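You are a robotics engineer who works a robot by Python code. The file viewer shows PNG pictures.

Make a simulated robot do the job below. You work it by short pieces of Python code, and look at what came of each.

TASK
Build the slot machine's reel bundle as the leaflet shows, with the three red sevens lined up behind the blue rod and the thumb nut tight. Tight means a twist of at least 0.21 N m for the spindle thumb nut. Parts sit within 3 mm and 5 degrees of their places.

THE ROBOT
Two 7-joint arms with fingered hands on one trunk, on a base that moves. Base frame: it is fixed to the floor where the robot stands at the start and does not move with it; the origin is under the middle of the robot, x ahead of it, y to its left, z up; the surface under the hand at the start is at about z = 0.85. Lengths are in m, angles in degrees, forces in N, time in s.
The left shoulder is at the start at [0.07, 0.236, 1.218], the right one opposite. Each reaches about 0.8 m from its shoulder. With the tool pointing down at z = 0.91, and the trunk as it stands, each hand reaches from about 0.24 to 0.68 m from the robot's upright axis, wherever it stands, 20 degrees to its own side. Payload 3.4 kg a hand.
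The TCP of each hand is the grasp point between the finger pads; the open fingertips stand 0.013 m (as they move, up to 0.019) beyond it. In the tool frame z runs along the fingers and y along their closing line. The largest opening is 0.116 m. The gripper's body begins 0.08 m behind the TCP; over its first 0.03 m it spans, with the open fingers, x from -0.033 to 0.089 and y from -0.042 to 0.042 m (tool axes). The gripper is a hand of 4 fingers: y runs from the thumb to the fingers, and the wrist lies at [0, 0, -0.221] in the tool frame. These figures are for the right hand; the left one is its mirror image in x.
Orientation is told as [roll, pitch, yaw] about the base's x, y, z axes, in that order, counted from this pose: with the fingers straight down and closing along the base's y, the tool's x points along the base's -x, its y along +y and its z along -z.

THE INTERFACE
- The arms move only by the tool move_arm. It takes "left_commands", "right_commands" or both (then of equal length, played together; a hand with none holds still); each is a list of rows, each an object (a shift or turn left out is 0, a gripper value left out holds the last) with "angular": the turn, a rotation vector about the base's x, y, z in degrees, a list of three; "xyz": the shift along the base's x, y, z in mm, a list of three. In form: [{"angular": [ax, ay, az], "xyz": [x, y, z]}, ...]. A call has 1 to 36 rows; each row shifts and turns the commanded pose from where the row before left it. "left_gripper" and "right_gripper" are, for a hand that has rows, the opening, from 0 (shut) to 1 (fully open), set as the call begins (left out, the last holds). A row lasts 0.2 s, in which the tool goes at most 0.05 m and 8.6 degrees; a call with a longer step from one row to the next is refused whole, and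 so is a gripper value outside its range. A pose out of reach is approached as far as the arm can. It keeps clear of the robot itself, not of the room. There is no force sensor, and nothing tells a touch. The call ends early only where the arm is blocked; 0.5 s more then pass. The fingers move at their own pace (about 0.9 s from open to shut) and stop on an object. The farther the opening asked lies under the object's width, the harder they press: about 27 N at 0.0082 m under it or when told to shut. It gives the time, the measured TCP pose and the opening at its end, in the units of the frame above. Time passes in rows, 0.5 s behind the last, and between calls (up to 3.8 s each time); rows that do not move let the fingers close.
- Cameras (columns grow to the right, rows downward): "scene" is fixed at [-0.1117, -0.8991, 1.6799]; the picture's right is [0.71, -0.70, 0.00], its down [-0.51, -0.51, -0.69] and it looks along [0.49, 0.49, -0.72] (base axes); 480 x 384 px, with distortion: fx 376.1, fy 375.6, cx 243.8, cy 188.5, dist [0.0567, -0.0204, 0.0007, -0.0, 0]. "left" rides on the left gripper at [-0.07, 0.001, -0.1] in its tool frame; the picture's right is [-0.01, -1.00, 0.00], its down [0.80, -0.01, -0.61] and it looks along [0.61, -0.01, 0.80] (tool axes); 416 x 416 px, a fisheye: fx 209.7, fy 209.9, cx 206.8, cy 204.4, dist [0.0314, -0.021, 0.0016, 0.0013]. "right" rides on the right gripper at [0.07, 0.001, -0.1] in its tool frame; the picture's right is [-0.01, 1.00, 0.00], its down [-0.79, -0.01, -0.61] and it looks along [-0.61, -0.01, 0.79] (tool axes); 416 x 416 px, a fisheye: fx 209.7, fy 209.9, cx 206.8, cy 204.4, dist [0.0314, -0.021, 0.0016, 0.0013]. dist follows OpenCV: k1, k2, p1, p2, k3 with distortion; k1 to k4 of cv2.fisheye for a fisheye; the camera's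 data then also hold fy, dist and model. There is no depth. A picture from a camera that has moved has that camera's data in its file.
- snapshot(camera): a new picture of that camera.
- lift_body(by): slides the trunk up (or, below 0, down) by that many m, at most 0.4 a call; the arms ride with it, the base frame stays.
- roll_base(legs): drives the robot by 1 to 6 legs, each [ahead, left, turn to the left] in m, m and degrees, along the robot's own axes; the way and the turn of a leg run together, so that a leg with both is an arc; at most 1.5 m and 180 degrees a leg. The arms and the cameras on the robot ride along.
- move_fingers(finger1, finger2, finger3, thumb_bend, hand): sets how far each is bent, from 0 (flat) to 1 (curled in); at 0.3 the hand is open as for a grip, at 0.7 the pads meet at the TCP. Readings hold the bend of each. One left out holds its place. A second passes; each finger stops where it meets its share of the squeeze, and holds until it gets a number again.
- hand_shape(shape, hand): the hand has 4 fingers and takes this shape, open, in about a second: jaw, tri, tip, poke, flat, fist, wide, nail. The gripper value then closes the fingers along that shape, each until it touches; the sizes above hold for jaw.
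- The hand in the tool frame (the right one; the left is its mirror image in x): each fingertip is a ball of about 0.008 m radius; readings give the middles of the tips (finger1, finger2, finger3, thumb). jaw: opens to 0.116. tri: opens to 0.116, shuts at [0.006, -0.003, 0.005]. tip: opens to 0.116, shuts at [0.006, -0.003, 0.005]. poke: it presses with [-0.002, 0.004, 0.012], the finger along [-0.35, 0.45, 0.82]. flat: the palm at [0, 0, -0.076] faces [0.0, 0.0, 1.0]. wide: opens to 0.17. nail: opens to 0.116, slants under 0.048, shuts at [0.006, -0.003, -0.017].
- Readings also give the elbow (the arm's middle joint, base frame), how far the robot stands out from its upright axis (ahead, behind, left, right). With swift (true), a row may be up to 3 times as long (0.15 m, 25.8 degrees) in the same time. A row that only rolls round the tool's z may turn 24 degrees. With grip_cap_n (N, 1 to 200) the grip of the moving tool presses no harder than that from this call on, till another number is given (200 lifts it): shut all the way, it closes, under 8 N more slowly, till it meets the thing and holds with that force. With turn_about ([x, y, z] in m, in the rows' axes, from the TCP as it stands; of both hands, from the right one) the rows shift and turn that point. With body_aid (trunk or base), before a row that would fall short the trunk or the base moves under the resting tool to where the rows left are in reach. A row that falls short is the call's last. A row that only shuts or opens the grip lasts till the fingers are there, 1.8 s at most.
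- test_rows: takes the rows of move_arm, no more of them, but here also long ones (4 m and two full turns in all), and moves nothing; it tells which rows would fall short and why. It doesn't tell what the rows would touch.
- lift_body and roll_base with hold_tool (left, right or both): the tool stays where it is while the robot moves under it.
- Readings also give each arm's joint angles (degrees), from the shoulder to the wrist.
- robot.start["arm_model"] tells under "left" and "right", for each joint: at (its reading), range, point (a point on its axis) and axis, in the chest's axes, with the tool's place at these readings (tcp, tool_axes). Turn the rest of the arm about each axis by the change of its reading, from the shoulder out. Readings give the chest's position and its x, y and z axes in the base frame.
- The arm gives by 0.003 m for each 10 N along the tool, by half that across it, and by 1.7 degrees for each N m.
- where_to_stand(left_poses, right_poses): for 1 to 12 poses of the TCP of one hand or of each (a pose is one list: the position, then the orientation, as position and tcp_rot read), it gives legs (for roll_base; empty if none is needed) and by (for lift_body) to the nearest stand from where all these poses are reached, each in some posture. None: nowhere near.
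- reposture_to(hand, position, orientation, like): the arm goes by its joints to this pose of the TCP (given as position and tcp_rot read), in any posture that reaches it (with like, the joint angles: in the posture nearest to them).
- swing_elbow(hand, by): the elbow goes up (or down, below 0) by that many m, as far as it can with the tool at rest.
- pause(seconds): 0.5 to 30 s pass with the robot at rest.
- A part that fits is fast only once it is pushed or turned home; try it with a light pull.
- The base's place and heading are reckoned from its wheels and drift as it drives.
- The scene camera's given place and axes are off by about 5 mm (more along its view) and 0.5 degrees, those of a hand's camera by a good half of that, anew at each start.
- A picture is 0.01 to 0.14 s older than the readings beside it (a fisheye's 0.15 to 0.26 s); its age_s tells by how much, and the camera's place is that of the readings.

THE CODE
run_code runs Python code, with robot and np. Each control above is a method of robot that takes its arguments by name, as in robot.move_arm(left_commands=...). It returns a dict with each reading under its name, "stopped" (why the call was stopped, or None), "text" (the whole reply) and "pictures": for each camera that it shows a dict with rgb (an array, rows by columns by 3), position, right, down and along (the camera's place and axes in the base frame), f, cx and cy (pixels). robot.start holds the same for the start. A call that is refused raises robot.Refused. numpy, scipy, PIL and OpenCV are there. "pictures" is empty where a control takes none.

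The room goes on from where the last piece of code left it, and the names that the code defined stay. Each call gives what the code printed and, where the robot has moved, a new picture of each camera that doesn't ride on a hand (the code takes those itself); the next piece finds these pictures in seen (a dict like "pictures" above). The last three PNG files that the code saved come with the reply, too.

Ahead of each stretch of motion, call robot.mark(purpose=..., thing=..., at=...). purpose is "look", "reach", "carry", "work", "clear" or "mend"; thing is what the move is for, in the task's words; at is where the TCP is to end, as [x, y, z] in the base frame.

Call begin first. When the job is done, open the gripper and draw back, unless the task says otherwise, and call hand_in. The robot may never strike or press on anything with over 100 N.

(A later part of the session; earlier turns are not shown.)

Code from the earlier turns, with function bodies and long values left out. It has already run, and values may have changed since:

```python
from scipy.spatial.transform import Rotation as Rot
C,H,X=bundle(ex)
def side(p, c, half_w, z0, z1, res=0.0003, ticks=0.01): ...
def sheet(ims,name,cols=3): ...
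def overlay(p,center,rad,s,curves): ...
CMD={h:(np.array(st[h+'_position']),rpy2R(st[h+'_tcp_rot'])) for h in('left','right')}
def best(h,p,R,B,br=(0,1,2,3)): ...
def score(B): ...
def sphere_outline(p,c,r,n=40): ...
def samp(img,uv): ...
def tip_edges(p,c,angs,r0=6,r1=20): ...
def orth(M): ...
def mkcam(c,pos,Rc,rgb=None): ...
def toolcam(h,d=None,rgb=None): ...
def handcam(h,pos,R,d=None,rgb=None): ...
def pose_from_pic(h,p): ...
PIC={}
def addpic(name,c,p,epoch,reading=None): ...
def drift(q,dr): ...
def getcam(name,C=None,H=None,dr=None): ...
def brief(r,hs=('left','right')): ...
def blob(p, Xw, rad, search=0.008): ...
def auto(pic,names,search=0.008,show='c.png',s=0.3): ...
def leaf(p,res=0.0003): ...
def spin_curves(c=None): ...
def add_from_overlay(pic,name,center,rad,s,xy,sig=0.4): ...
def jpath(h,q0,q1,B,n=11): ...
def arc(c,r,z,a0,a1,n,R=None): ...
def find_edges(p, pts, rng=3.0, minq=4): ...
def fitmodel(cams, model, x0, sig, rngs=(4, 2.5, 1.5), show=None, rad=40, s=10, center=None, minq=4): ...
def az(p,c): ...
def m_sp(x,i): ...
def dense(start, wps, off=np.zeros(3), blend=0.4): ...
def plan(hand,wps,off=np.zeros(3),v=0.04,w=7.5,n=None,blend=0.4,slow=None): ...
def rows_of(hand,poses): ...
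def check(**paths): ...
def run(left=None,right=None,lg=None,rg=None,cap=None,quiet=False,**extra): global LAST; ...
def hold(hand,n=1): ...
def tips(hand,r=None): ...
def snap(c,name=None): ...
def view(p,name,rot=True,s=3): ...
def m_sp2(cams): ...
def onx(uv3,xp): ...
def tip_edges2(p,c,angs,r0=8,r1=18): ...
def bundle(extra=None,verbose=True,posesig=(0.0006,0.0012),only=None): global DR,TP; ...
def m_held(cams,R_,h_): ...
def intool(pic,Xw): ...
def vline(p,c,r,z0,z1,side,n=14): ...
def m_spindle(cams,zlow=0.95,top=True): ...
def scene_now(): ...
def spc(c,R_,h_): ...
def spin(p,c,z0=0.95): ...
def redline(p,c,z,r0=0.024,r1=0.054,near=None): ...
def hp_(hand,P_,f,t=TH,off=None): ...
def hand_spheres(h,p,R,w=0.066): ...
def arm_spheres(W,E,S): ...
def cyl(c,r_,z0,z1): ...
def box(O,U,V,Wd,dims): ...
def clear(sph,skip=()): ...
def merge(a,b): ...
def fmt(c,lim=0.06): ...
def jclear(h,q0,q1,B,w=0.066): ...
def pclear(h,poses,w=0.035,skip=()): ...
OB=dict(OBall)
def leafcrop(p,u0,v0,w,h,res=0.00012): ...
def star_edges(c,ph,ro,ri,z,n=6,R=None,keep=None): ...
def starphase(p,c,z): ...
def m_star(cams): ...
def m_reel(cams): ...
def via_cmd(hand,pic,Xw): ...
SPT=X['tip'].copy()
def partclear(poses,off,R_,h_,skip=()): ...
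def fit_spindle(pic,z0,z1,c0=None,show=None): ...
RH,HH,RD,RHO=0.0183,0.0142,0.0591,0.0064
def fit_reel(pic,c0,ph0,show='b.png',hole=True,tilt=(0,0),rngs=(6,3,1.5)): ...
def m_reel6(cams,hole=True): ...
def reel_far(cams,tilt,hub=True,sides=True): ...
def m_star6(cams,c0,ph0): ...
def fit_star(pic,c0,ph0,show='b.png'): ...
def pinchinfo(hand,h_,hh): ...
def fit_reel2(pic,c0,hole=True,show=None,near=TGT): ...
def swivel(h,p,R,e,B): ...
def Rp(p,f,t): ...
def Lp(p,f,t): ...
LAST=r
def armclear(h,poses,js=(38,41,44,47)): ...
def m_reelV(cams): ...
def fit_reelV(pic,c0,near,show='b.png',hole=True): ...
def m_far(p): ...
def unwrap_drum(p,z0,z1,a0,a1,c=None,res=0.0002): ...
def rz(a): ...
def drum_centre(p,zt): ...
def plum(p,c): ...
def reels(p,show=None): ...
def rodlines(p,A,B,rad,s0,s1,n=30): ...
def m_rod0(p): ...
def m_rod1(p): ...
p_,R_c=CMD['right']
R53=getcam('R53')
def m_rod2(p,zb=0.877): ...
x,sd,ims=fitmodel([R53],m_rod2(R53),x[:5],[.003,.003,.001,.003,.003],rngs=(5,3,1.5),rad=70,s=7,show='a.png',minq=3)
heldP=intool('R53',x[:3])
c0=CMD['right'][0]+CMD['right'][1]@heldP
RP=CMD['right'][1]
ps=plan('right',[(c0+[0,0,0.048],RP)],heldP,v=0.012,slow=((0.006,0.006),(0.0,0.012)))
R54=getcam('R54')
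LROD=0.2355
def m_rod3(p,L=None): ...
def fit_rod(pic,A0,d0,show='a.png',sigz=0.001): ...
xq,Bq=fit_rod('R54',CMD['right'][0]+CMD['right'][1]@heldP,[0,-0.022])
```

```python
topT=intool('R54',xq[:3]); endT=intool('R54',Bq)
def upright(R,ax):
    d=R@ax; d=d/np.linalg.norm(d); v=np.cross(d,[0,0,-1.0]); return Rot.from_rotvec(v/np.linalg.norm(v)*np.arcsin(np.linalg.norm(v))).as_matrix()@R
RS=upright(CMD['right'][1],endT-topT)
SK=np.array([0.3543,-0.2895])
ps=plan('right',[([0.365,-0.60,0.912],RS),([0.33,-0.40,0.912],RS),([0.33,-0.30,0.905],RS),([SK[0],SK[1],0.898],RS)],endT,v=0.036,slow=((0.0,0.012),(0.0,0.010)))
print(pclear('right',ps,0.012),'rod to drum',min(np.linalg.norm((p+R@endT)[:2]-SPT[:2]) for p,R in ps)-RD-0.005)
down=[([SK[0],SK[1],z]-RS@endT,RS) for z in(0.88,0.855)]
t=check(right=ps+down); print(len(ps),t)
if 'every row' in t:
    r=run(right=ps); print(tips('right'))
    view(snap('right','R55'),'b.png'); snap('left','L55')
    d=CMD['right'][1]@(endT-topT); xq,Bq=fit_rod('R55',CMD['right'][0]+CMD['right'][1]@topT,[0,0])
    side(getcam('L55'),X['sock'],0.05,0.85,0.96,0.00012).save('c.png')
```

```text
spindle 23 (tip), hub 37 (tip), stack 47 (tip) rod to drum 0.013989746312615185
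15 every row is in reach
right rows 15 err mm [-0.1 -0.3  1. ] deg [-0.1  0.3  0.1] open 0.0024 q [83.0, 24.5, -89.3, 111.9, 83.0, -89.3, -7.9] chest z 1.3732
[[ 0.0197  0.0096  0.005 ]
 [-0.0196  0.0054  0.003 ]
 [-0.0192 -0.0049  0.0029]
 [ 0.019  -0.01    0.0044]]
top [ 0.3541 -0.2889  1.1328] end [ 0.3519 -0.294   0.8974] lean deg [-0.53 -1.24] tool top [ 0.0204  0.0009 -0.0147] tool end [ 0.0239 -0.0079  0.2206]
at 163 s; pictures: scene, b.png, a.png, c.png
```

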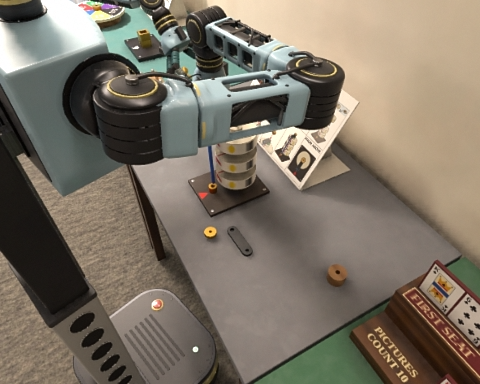

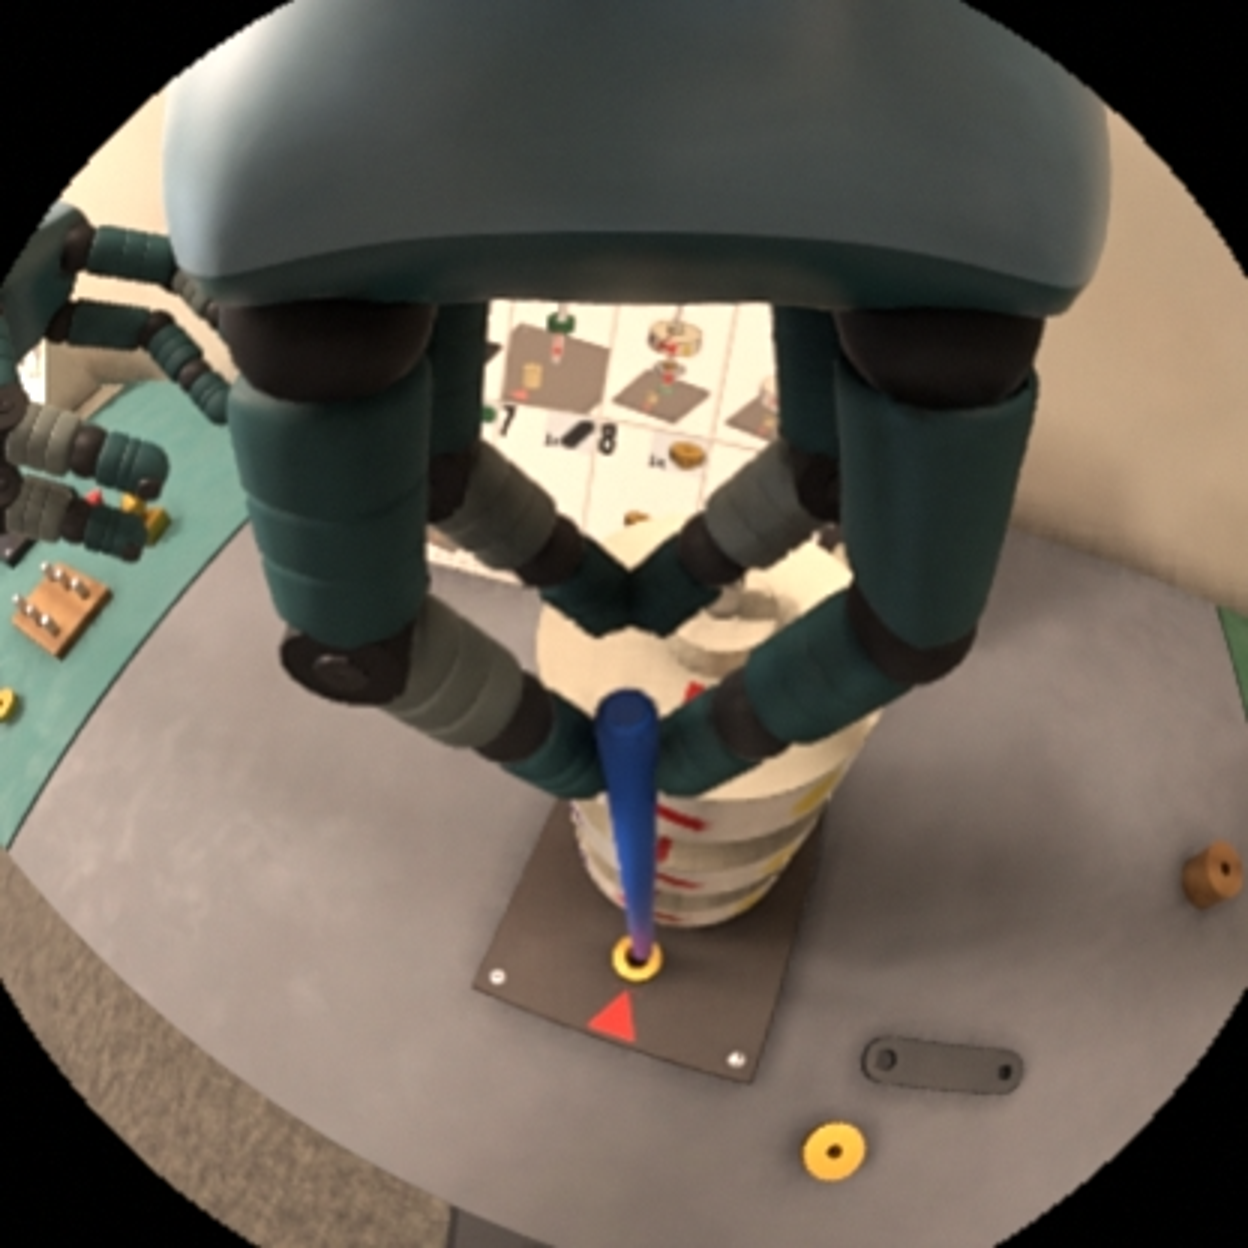

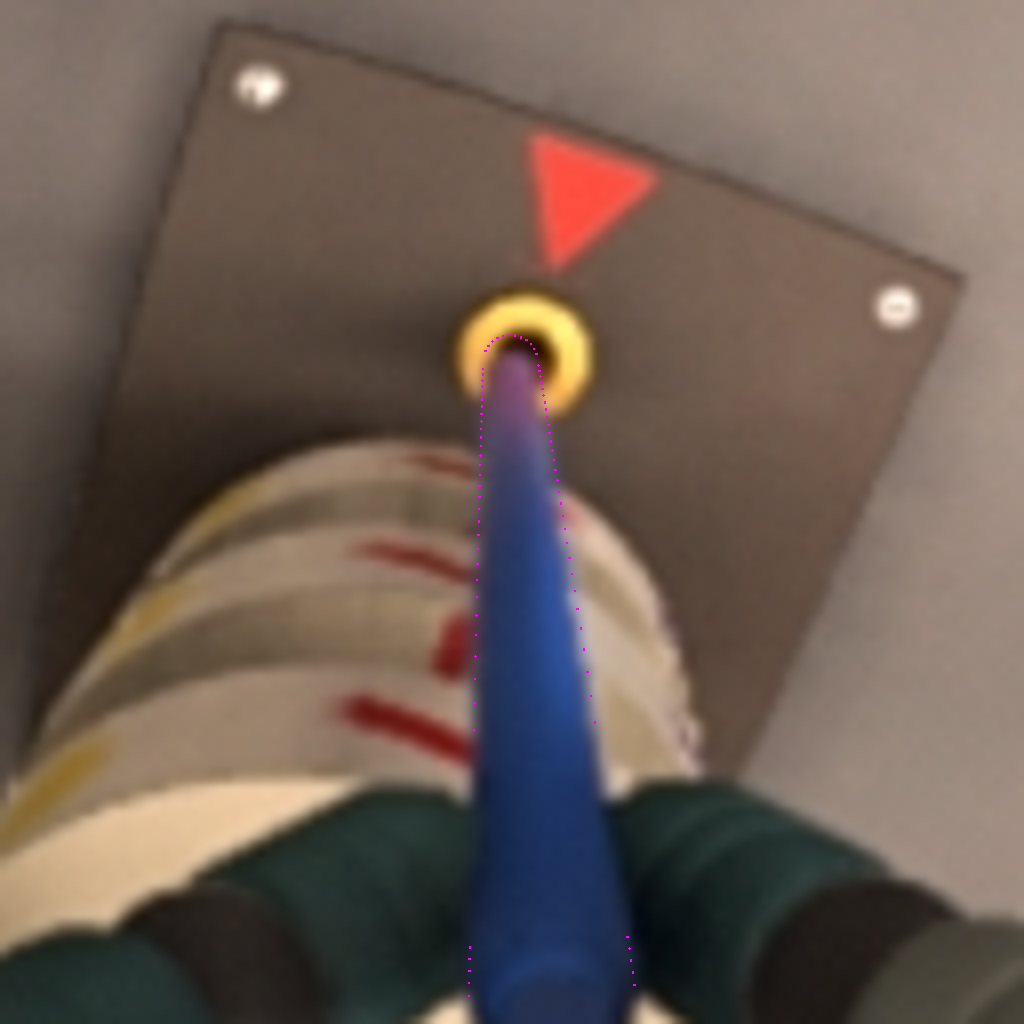

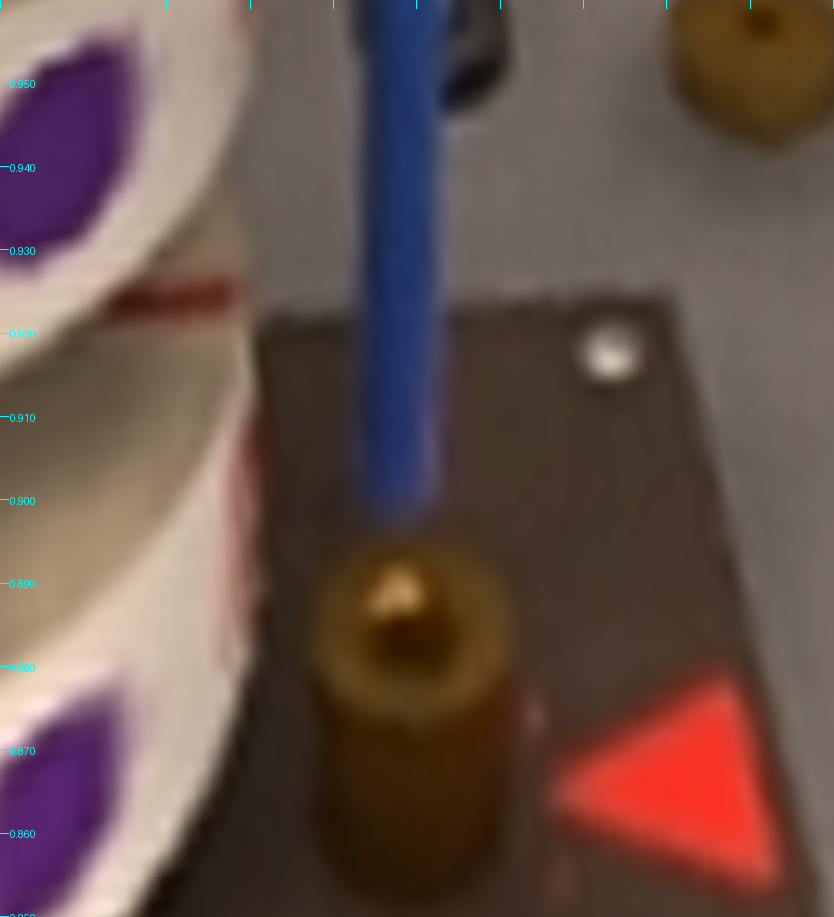

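```python
def lat_rod(p,A0,B0,z0,z1,show=None):
    # the plane through the camera and the rod's axis: lateral places at the heights z0 and z1
    A0=np.array(A0);B0=np.array(B0); P=lambda z:B0+(A0-B0)*(z-B0[2])/(A0[2]-B0[2])
    a=np.radians(az(p,P(z0))); t=np.array([-np.sin(a),np.cos(a),0])
    def f(x,i): return rodlines(p,P(z0)+t*x[0],P(z1)+t*x[1],x[2],0,z1-z0,40)
    x,sd,ims=fitmodel([p],f,[0,0,0.005],[.004,.004,.0004],rngs=(3,2,1.2),rad=60,s=7,show=show,minq=2)
    return P(z0)+t*x[0],P(z1)+t*x[1],t,sd
def fit_sock(p,a0=0,a1=355):
    def f(x,i):
        c=[x[0],x[1],0.8835]; a=az(p,c); return [arc(c,x[2],0,a+a0,a+a1,40)]
    x,sd,ims=fitmodel([p],f,[SK[0],SK[1],0.012],[.004,.004,.001],rngs=(3,2,1.2),rad=20,s=20,minq=2); return x,ims[0]
def rod_offset(rn,ln,A0,B0,zl=0.905):
    pr,pl=getcam(rn),getcam(ln); sr,i1=fit_sock(pr,-130,130)
    f=lambda x,i:[vline(pl,[x[0],x[1]],x[2],0.864,0.882,s_,16) for s_ in(1,-1)]
    sl,sd,i2=fitmodel([pl],f,[SK[0],SK[1],0.012],[.003,.003,.001],rngs=(3,2,1.2),rad=20,s=20,minq=1.5)
    rows=[];rhs=[];rhs2=[]
    for p,s,z0,z1,nm in((pr,sr,0.93,1.07,'b.png'),(pl,sl,zl,1.0,'c.png')):
        P0,P1,t,sd=lat_rod(p,A0,B0,z0,z1,nm); Pz=P0+(P1-P0)*(0.8835-z0)/(z1-z0)
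        # the plane's normal, as the rod may lean
        rows.append(t[:2]); rhs.append((Pz[:2]-s[:2])@t[:2]); rhs2.append((P1-P0)@t/(z1-z0)); print('socket',np.round(s,4),'t',np.round(t,2),'offset mm %.1f lean %.2f'%(rhs[-1]*1000,np.degrees(rhs2[-1])),sd)
    sheet([i1,i2[0]],'a.png',2)
    return np.linalg.solve(rows,rhs),np.linalg.solve(rows,rhs2)
o,ln=rod_offset('R55','L55',xq[:3],Bq); print('offset at the socket mm',o*1000,'top leans toward, deg',np.degrees(ln))
```

```text
socket [ 0.3536 -0.2912  0.0123] t [ 0.02 -1.    0.  ] offset mm 3.1 lean -1.18 [0.0001 0.0001 0.0001]
socket [ 0.3542 -0.2895  0.0118] t [-0.94  0.34  0.  ] offset mm -2.3 lean 0.67 [0.0002 0.0002 0.0001]
offset at the socket mm [ 1.3482 -3.1101] top leans toward, deg [-0.2821  1.1774]
at 163 s; pictures: b.png, c.png, a.png
```

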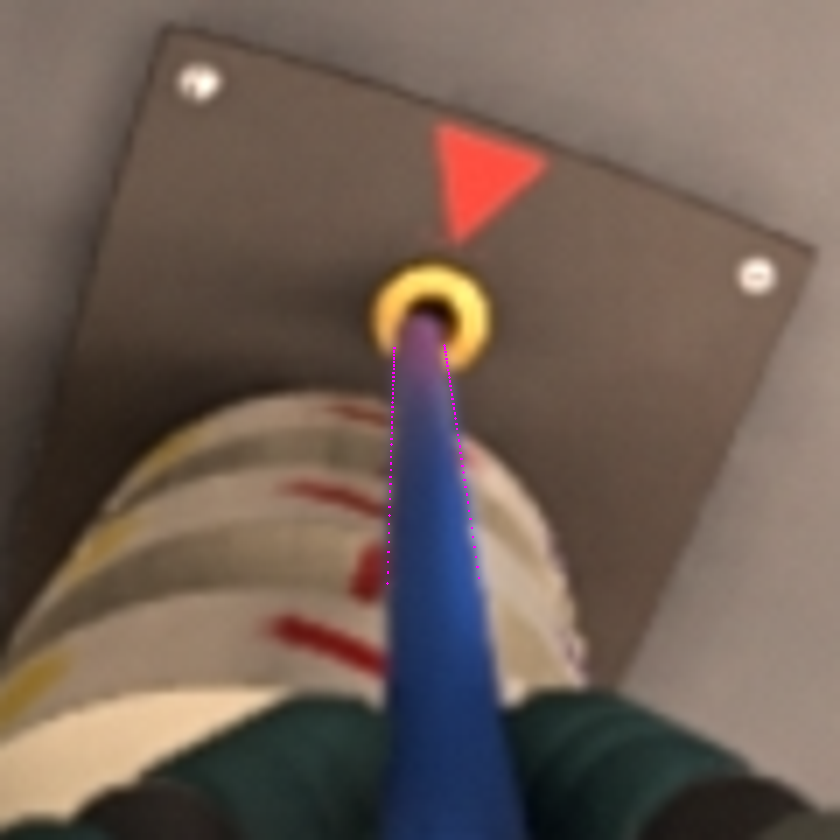

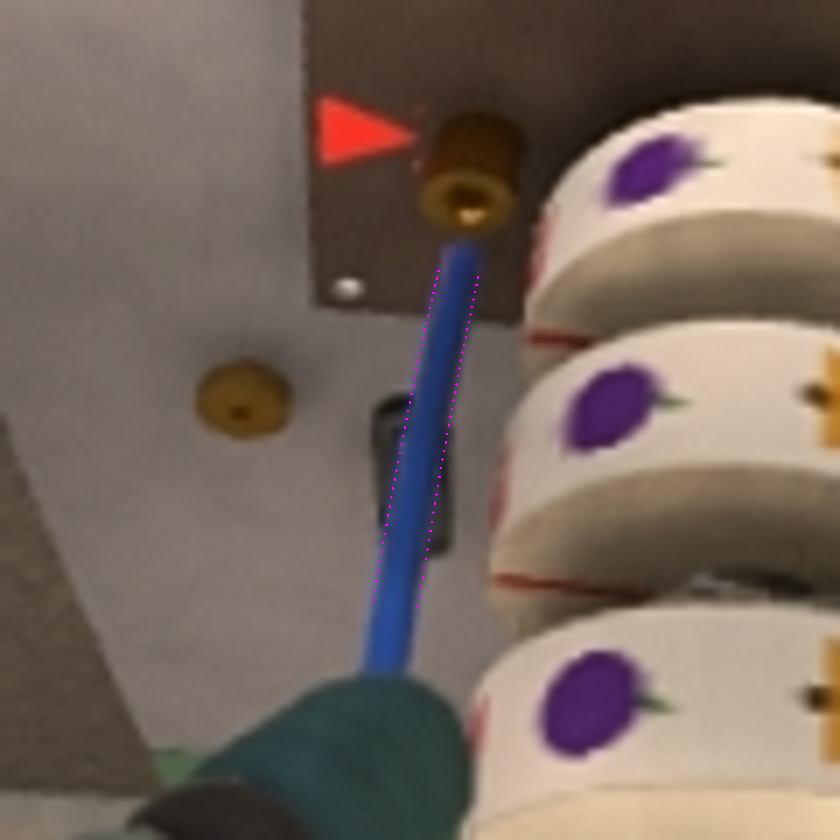

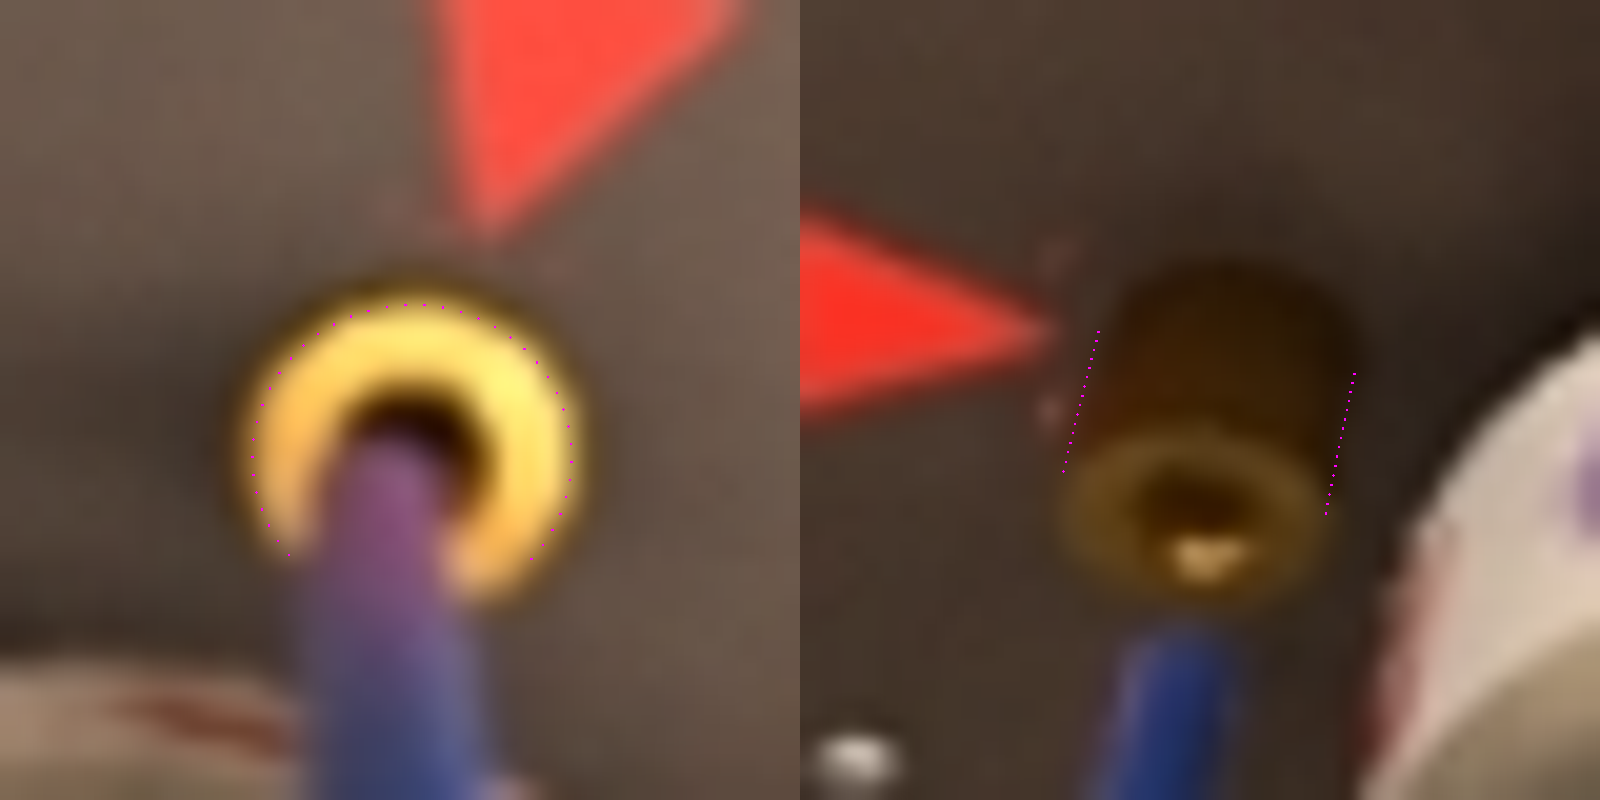

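```python
def swing(o,dz,L=0.245):
    A=CMD['right'][0]+CMD['right'][1]@topT
    Rn=Rot.from_rotvec([-o[1]/L,o[0]/L,0]).as_matrix()@CMD['right'][1]
    return A+[0,0,dz],Rn
A,Rn=swing(o*np.array([1,1.05]),-0.013)
ps=plan('right',[(A,Rn)],topT,v=0.007); print(len(ps))
r=run(right=ps); snap('right','R56'); snap('left','L56')
A0=CMD['right'][0]+CMD['right'][1]@topT
o,ln=rod_offset('R56','L56',A0,np.array([SK[0],SK[1],0.888]),0.895); print('offset at the socket mm',o*1000,'top leans toward, deg',np.degrees(ln))
side(getcam('L56'),X['sock'],0.05,0.85,0.96,0.00012).save('c.png')
```

```text
2
right rows 2 err mm [-0.5 -1.1  0.8] deg [-0.3 -0.   0. ] open 0.0024 q [81.6, 24.9, -90.3, 111.7, 81.2, -87.6, -8.4] chest z 1.3732
socket [ 0.3529 -0.2901  0.0121] t [ 0.12 -0.99  0.  ] offset mm -2.0 lean 0.50 [0.0001 0.0001 0.    ]
socket [ 0.3544 -0.2896  0.0118] t [-0.94  0.34  0.  ] offset mm 0.3 lean -0.07 [0.0002 0.0002 0.0001]
offset at the socket mm [0.4009 2.0636] top leans toward, deg [-0.1116 -0.5158]
at 164 s; pictures: scene, b.png, a.png, c.png
```

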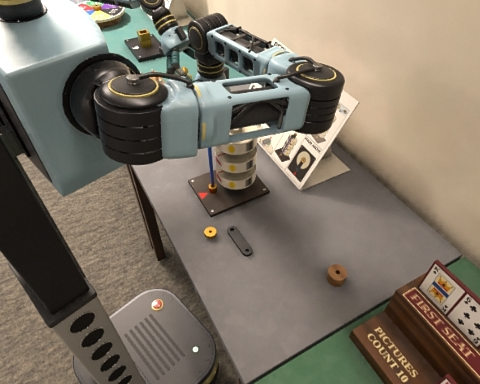

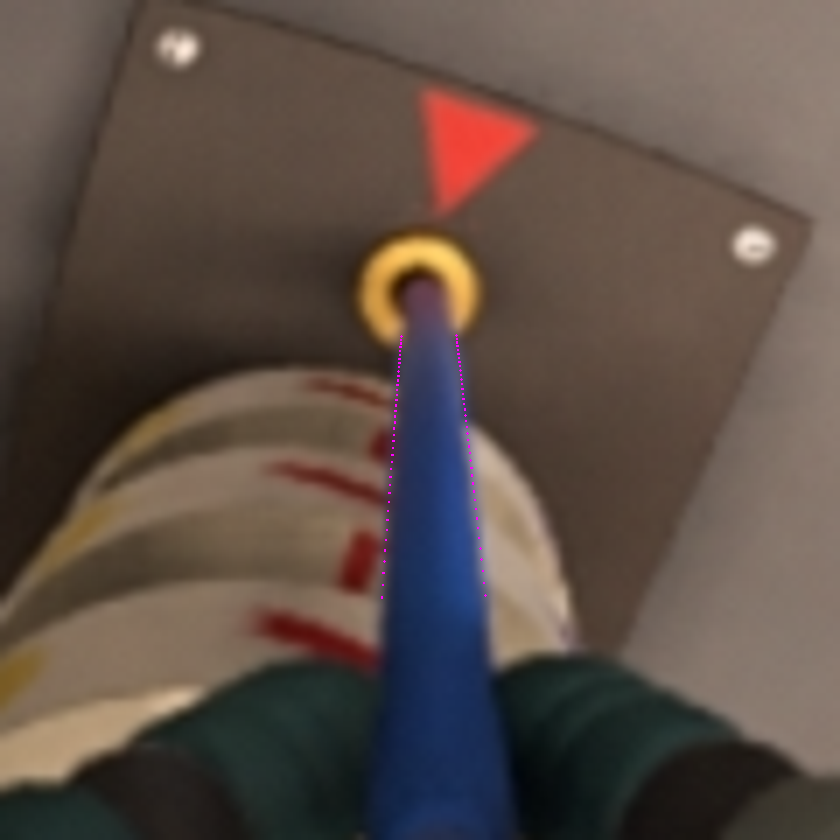

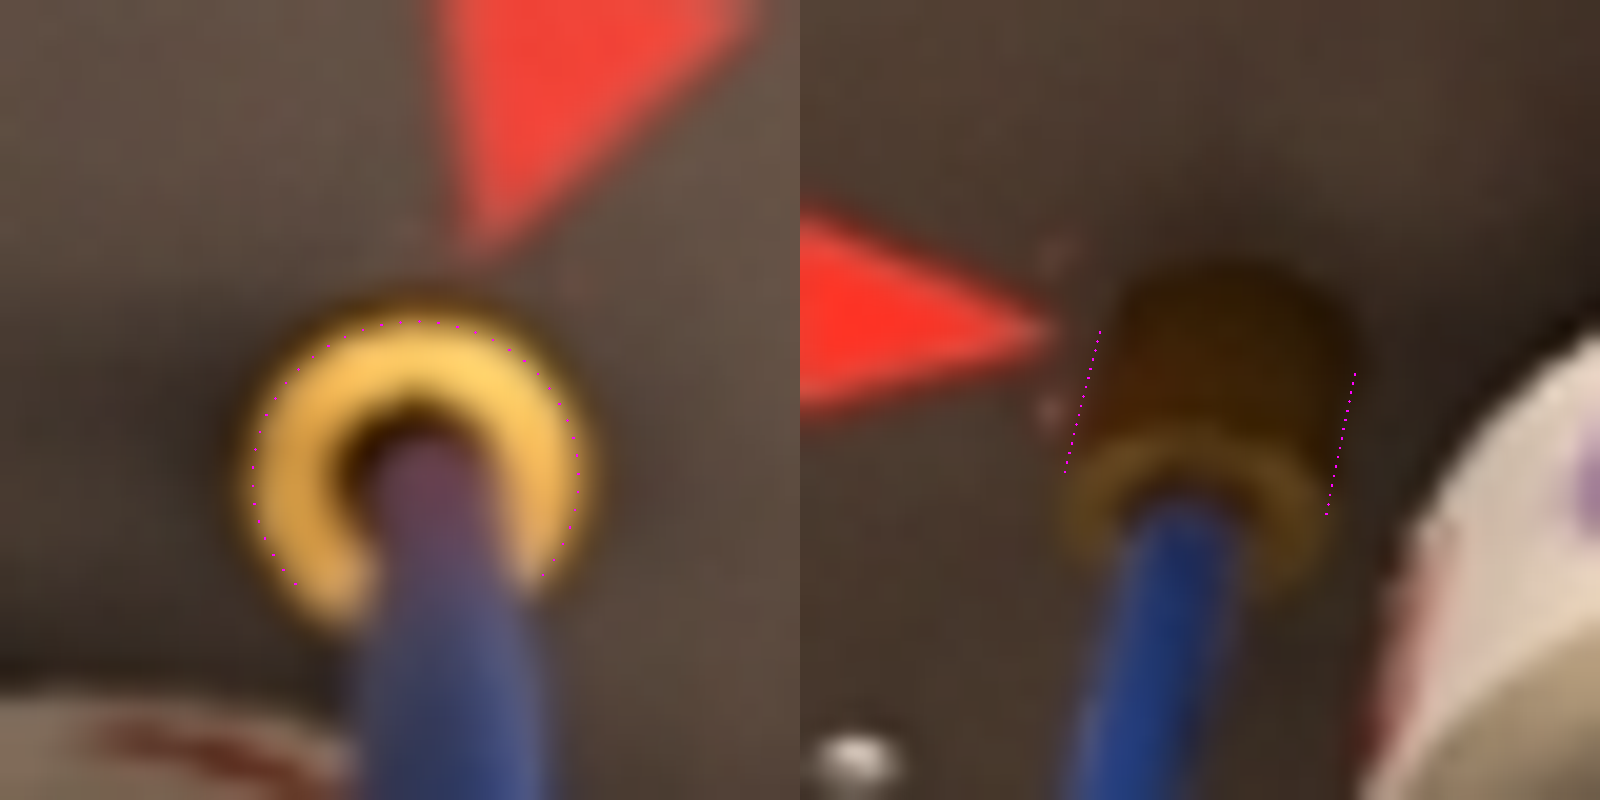

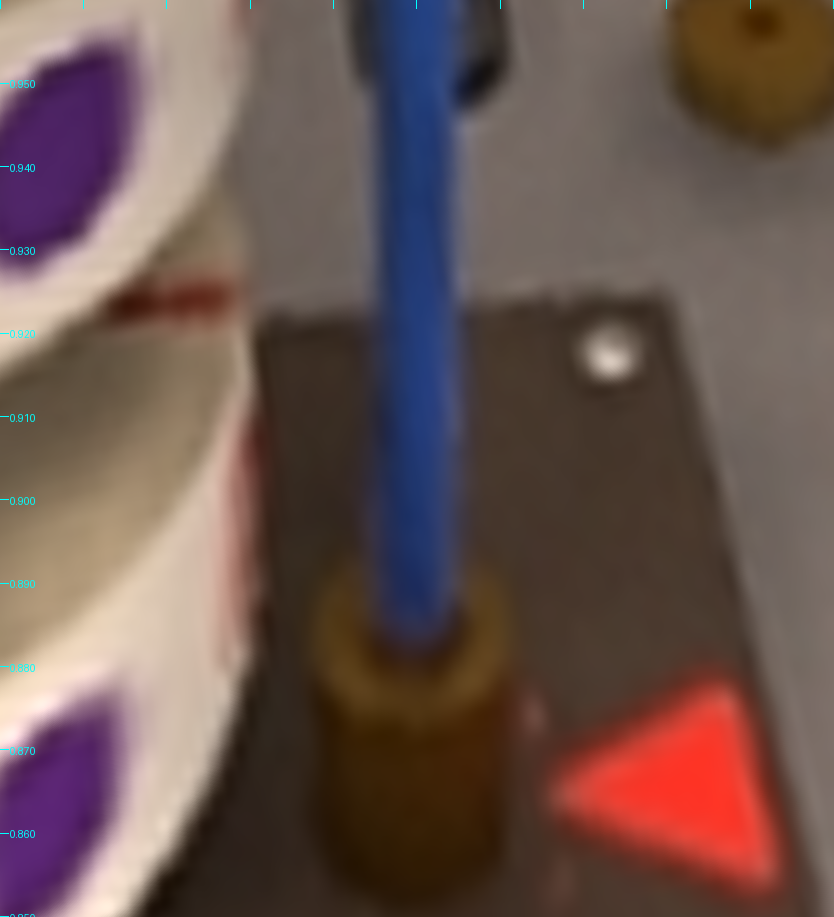

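```python
snap('right','R57'); snap('left','L57')
o,ln=rod_offset('R57','L57',A0,np.array([SK[0],SK[1],0.888]),0.895); print('offset at the socket mm',o*1000,'top leans toward, deg',np.degrees(ln))
xq,Bq=fit_rod('R57',A0,[0,0.005],None)
```

```text
socket [ 0.3529 -0.2901  0.012 ] t [ 0.12 -0.99  0.  ] offset mm -2.0 lean 0.50 [0.0001 0.0001 0.    ]
socket [ 0.3544 -0.2896  0.0118] t [-0.94  0.34  0.  ] offset mm 0.4 lean -0.12 [0.0002 0.0002 0.0001]
offset at the socket mm [0.3268 2.0309] top leans toward, deg [-0.0609 -0.5065]
top [ 0.3535 -0.2898  1.1206] end [ 0.3512 -0.2888  0.8851] lean deg [-0.56  0.24] tool top [ 0.021   0.0005 -0.0154] tool end [ 0.0239 -0.005   0.22  ]
at 164 s; pictures: b.png, c.png, a.png
```

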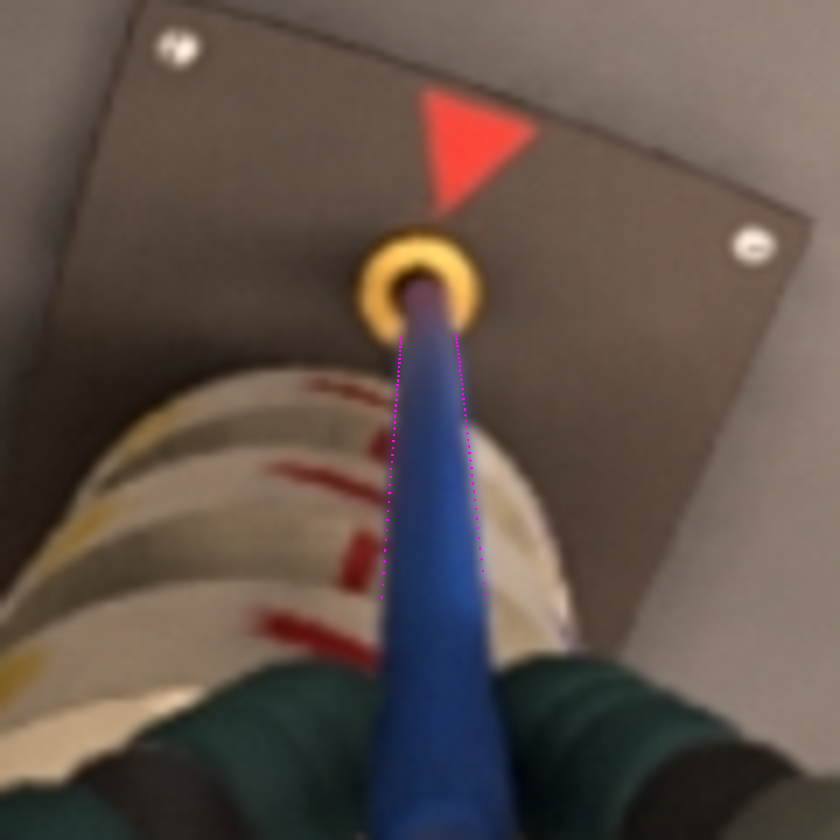

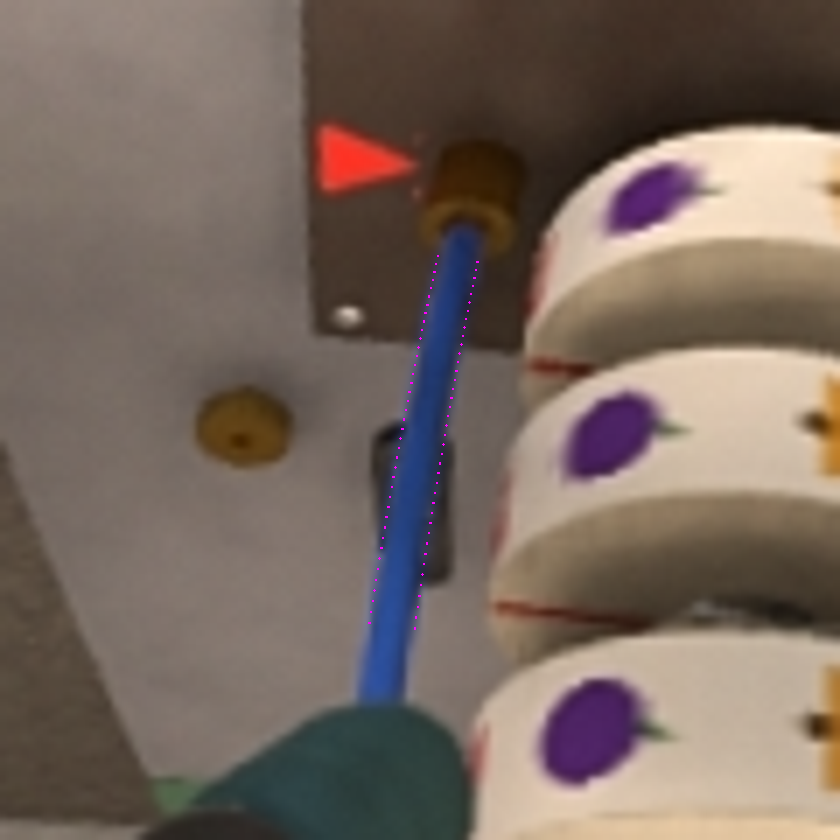

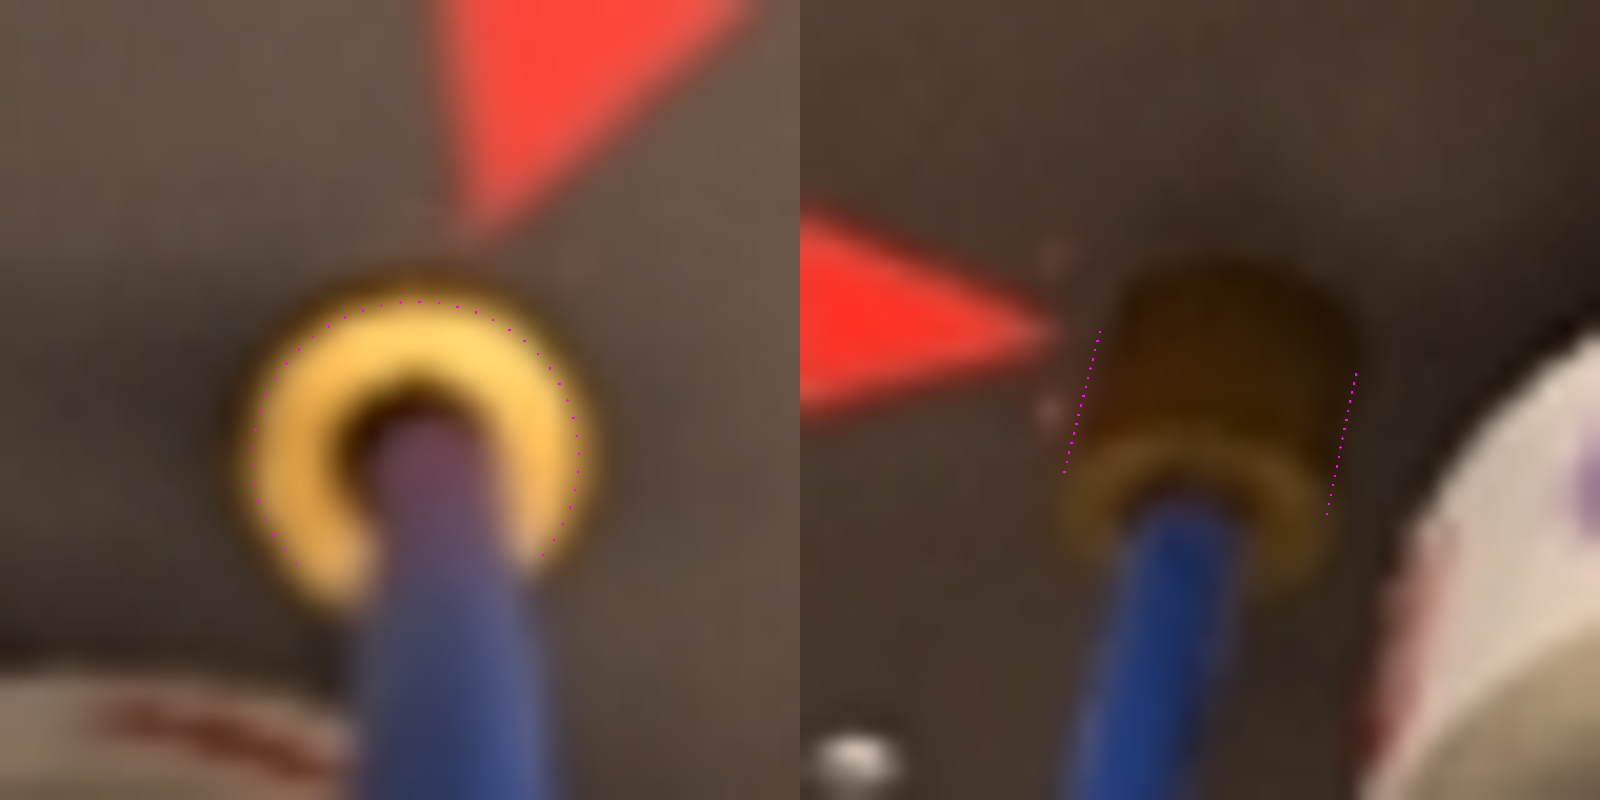

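```python
A,Rn=swing(np.array([0.0002,0.0012]),-0.001)
ps=[(A-Rn@topT,Rn)]+[(A+[0,0,-dz]-Rn@topT,Rn) for dz in(0.002,0.005,0.009,0.014,0.019)]
r=run(right=ps); print(tips('right')); view(snap('right','R58'),'a.png'); snap('left','L58')
A0=CMD['right'][0]+CMD['right'][1]@topT
side(getcam('L58'),X['sock'],0.06,0.85,1.13,0.00025).save('c.png')
def fit_top(pic,A0,show='b.png'):
    p=getcam(pic); B=np.array([SK[0]-0.001,SK[1],0.884])
    def f(x,i):
        A=np.array(x[:3]); a=az(p,A); Bx=B+[0,x[3],0]
        return rodlines(p,A,Bx,0.005,0.002,0.008,5)+rodlines(p,A,Bx,0.005,0.045,0.18,24)+[arc(A,0.0044,0,a+110,a+250,14)]
    x,sd,ims=fitmodel([p],f,list(A0)+[0],[.0003,.002,.003,.003],rngs=(4,2.5,1.5),rad=64,s=8,show=show,minq=3); print('rod top',x,'tool',intool(pic,x[:3])); return x
xt=fit_top('R57',CMD['right'][0]+CMD['right'][1]@topT+[0,0,0.02],None); xt=fit_top('R58',A0)
```

```text
right rows 6 err mm [-0.  -0.4  0.2] deg [ 0.  -0.1  0. ] open 0.0024 q [81.9, 24.7, -93.2, 111.1, 80.6, -84.9, -8.5] chest z 1.368
[[ 0.0186  0.0088  0.0047]
 [-0.0196  0.0054  0.003 ]
 [-0.0192 -0.0049  0.0029]
 [ 0.0194 -0.01    0.0048]]
rod top [ 0.354  -0.2898  1.12    0.0012] tool [ 0.0205  0.0004 -0.0148]
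rod top [ 0.3541 -0.2898  1.0996 -0.    ] tool [ 0.0205  0.0006 -0.0148]
at 165 s; pictures: scene, a.png, c.png, b.png
```

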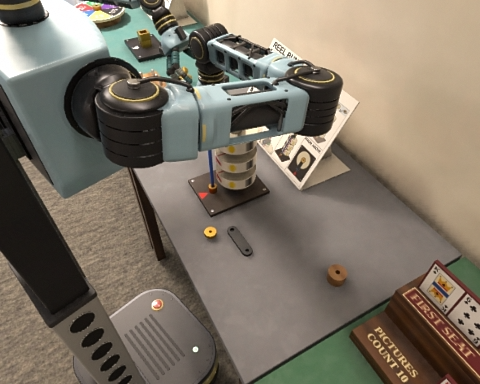

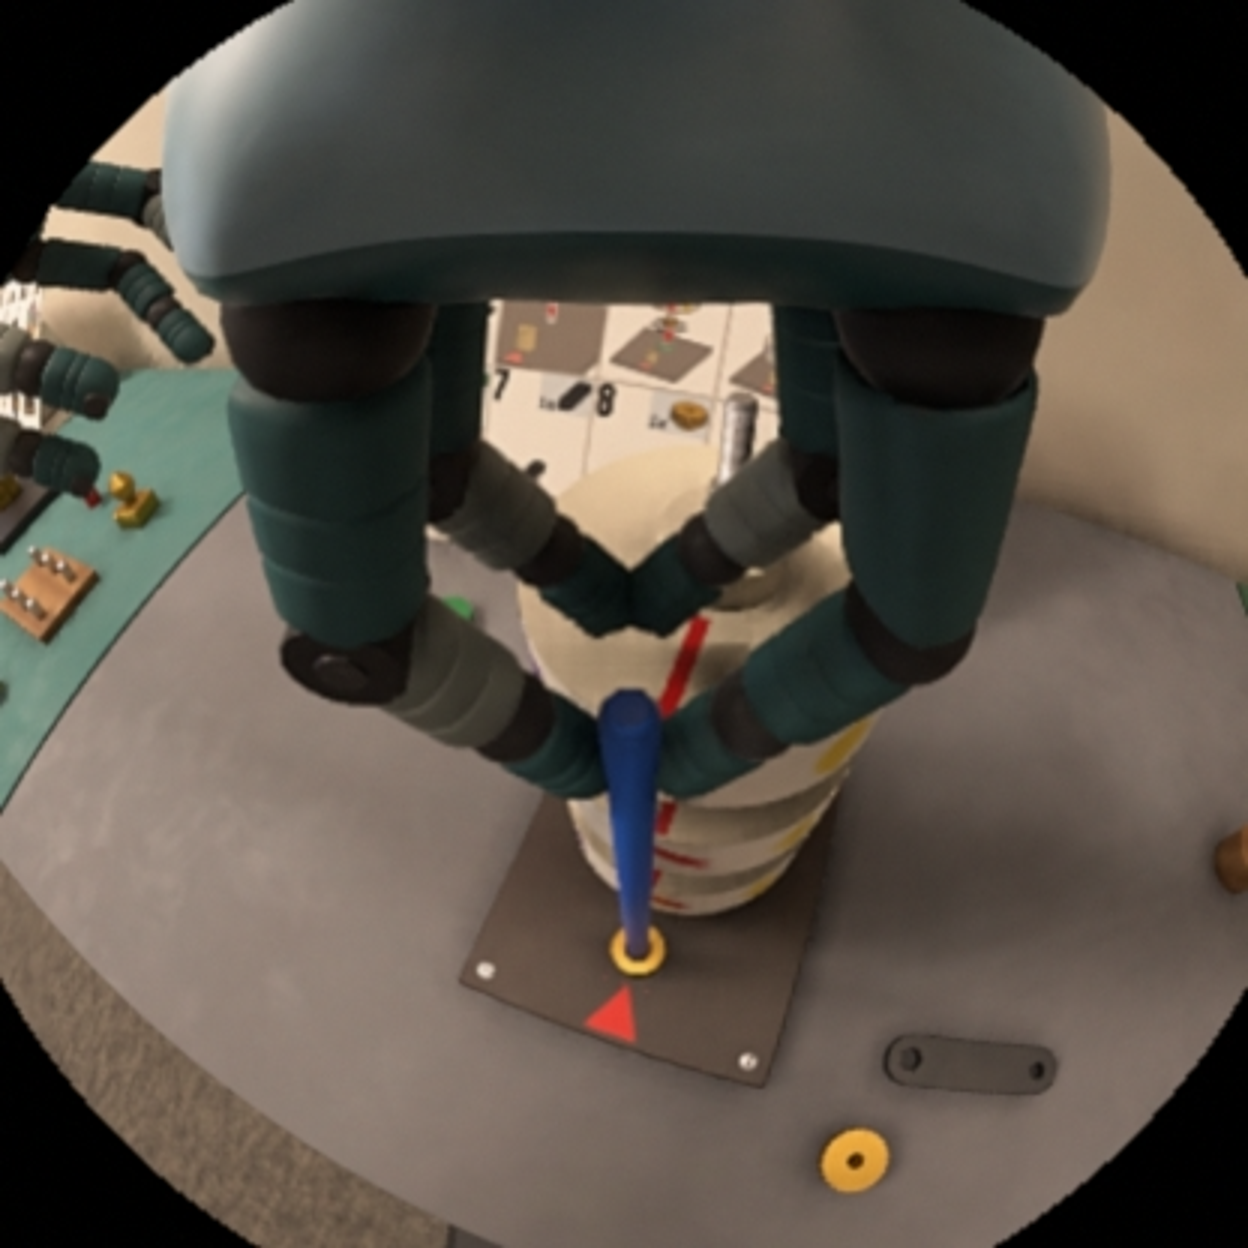

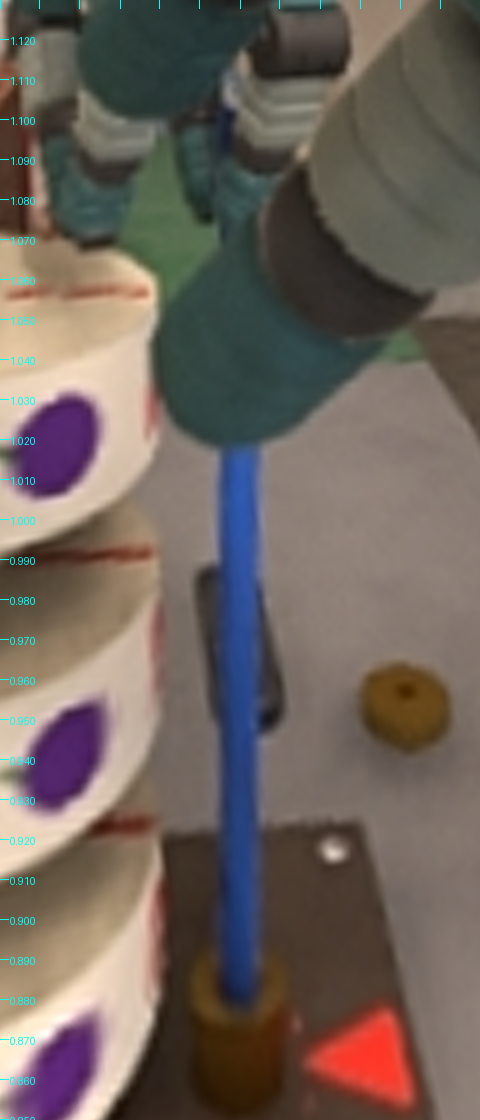

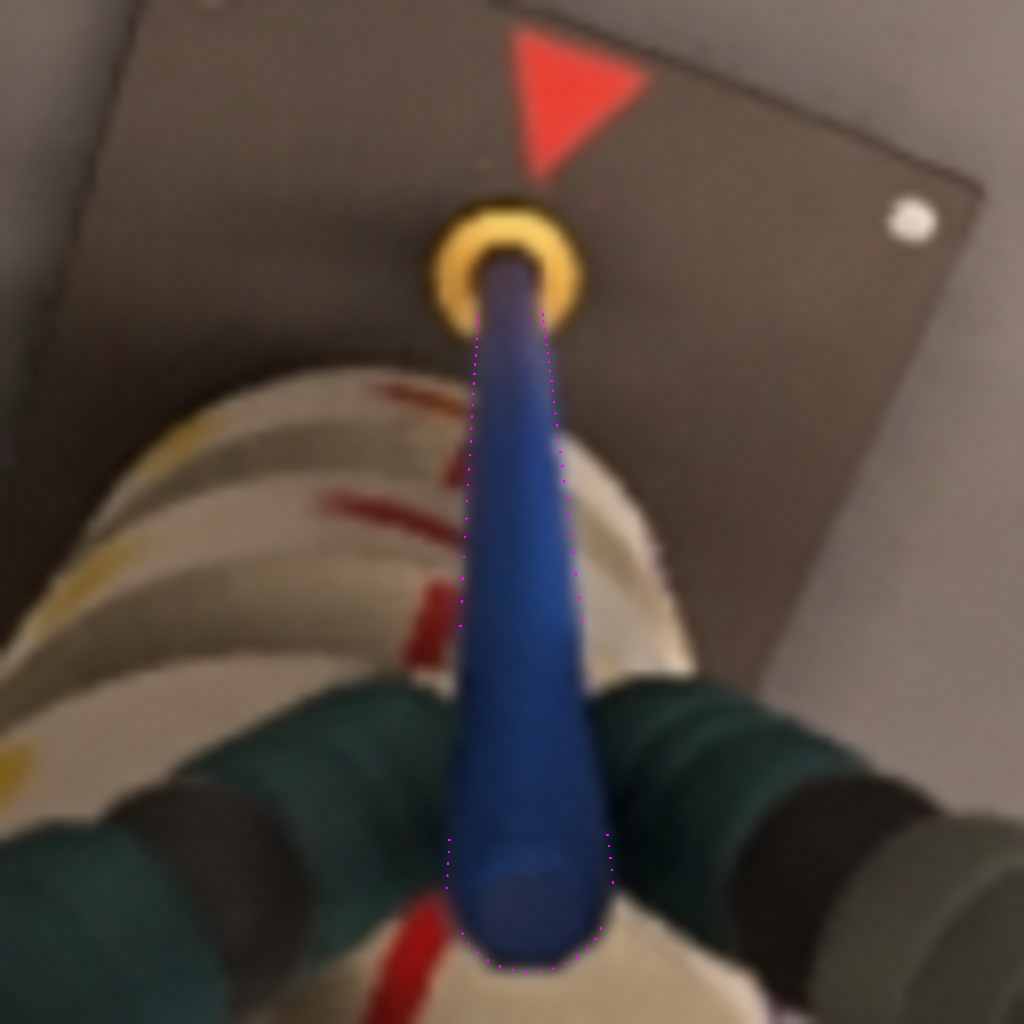

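```python
p_,R_c=CMD['right']
robot.mark(purpose='work',thing='blue rod',at=[float(v) for v in p_+[0,0,-0.009]])
r=run(right=[(p_+[0,0,-dz],R_c) for dz in(0.004,0.007,0.009)]); print(tips('right')); view(snap('right','R59'),'a.png'); snap('left','L59')
xt=fit_top('R59',CMD['right'][0]+CMD['right'][1]@topT); print(PIC['R59']['pos'],CMD['right'][0],LAST['right_position'])
sheet([side(getcam(n),X['sock'],0.06,1.04,1.16,0.0002) for n in('L58','L59')],'c.png',2)
```

```text
right rows 3 err mm [ 0.8 -0.9 -1.7] deg [0.1 0.1 0. ] open 0.0011 q [80.9, 24.7, -93.9, 110.9, 79.3, -84.0, -8.5] chest z 1.3677
[[ 0.019   0.0043  0.0031]
 [-0.0196  0.0054  0.003 ]
 [-0.0192 -0.0049  0.0029]
 [ 0.0185 -0.0056  0.0021]]
rod top [ 0.3542 -0.2896  1.0886 -0.0008] tool [ 0.0204  0.0005 -0.0135]
[ 0.3747 -0.2878  1.0752] [ 0.3745 -0.2875  1.0763] [0.3753, -0.2884, 1.0746]
at 166 s; pictures: scene, a.png, b.png, c.png
```

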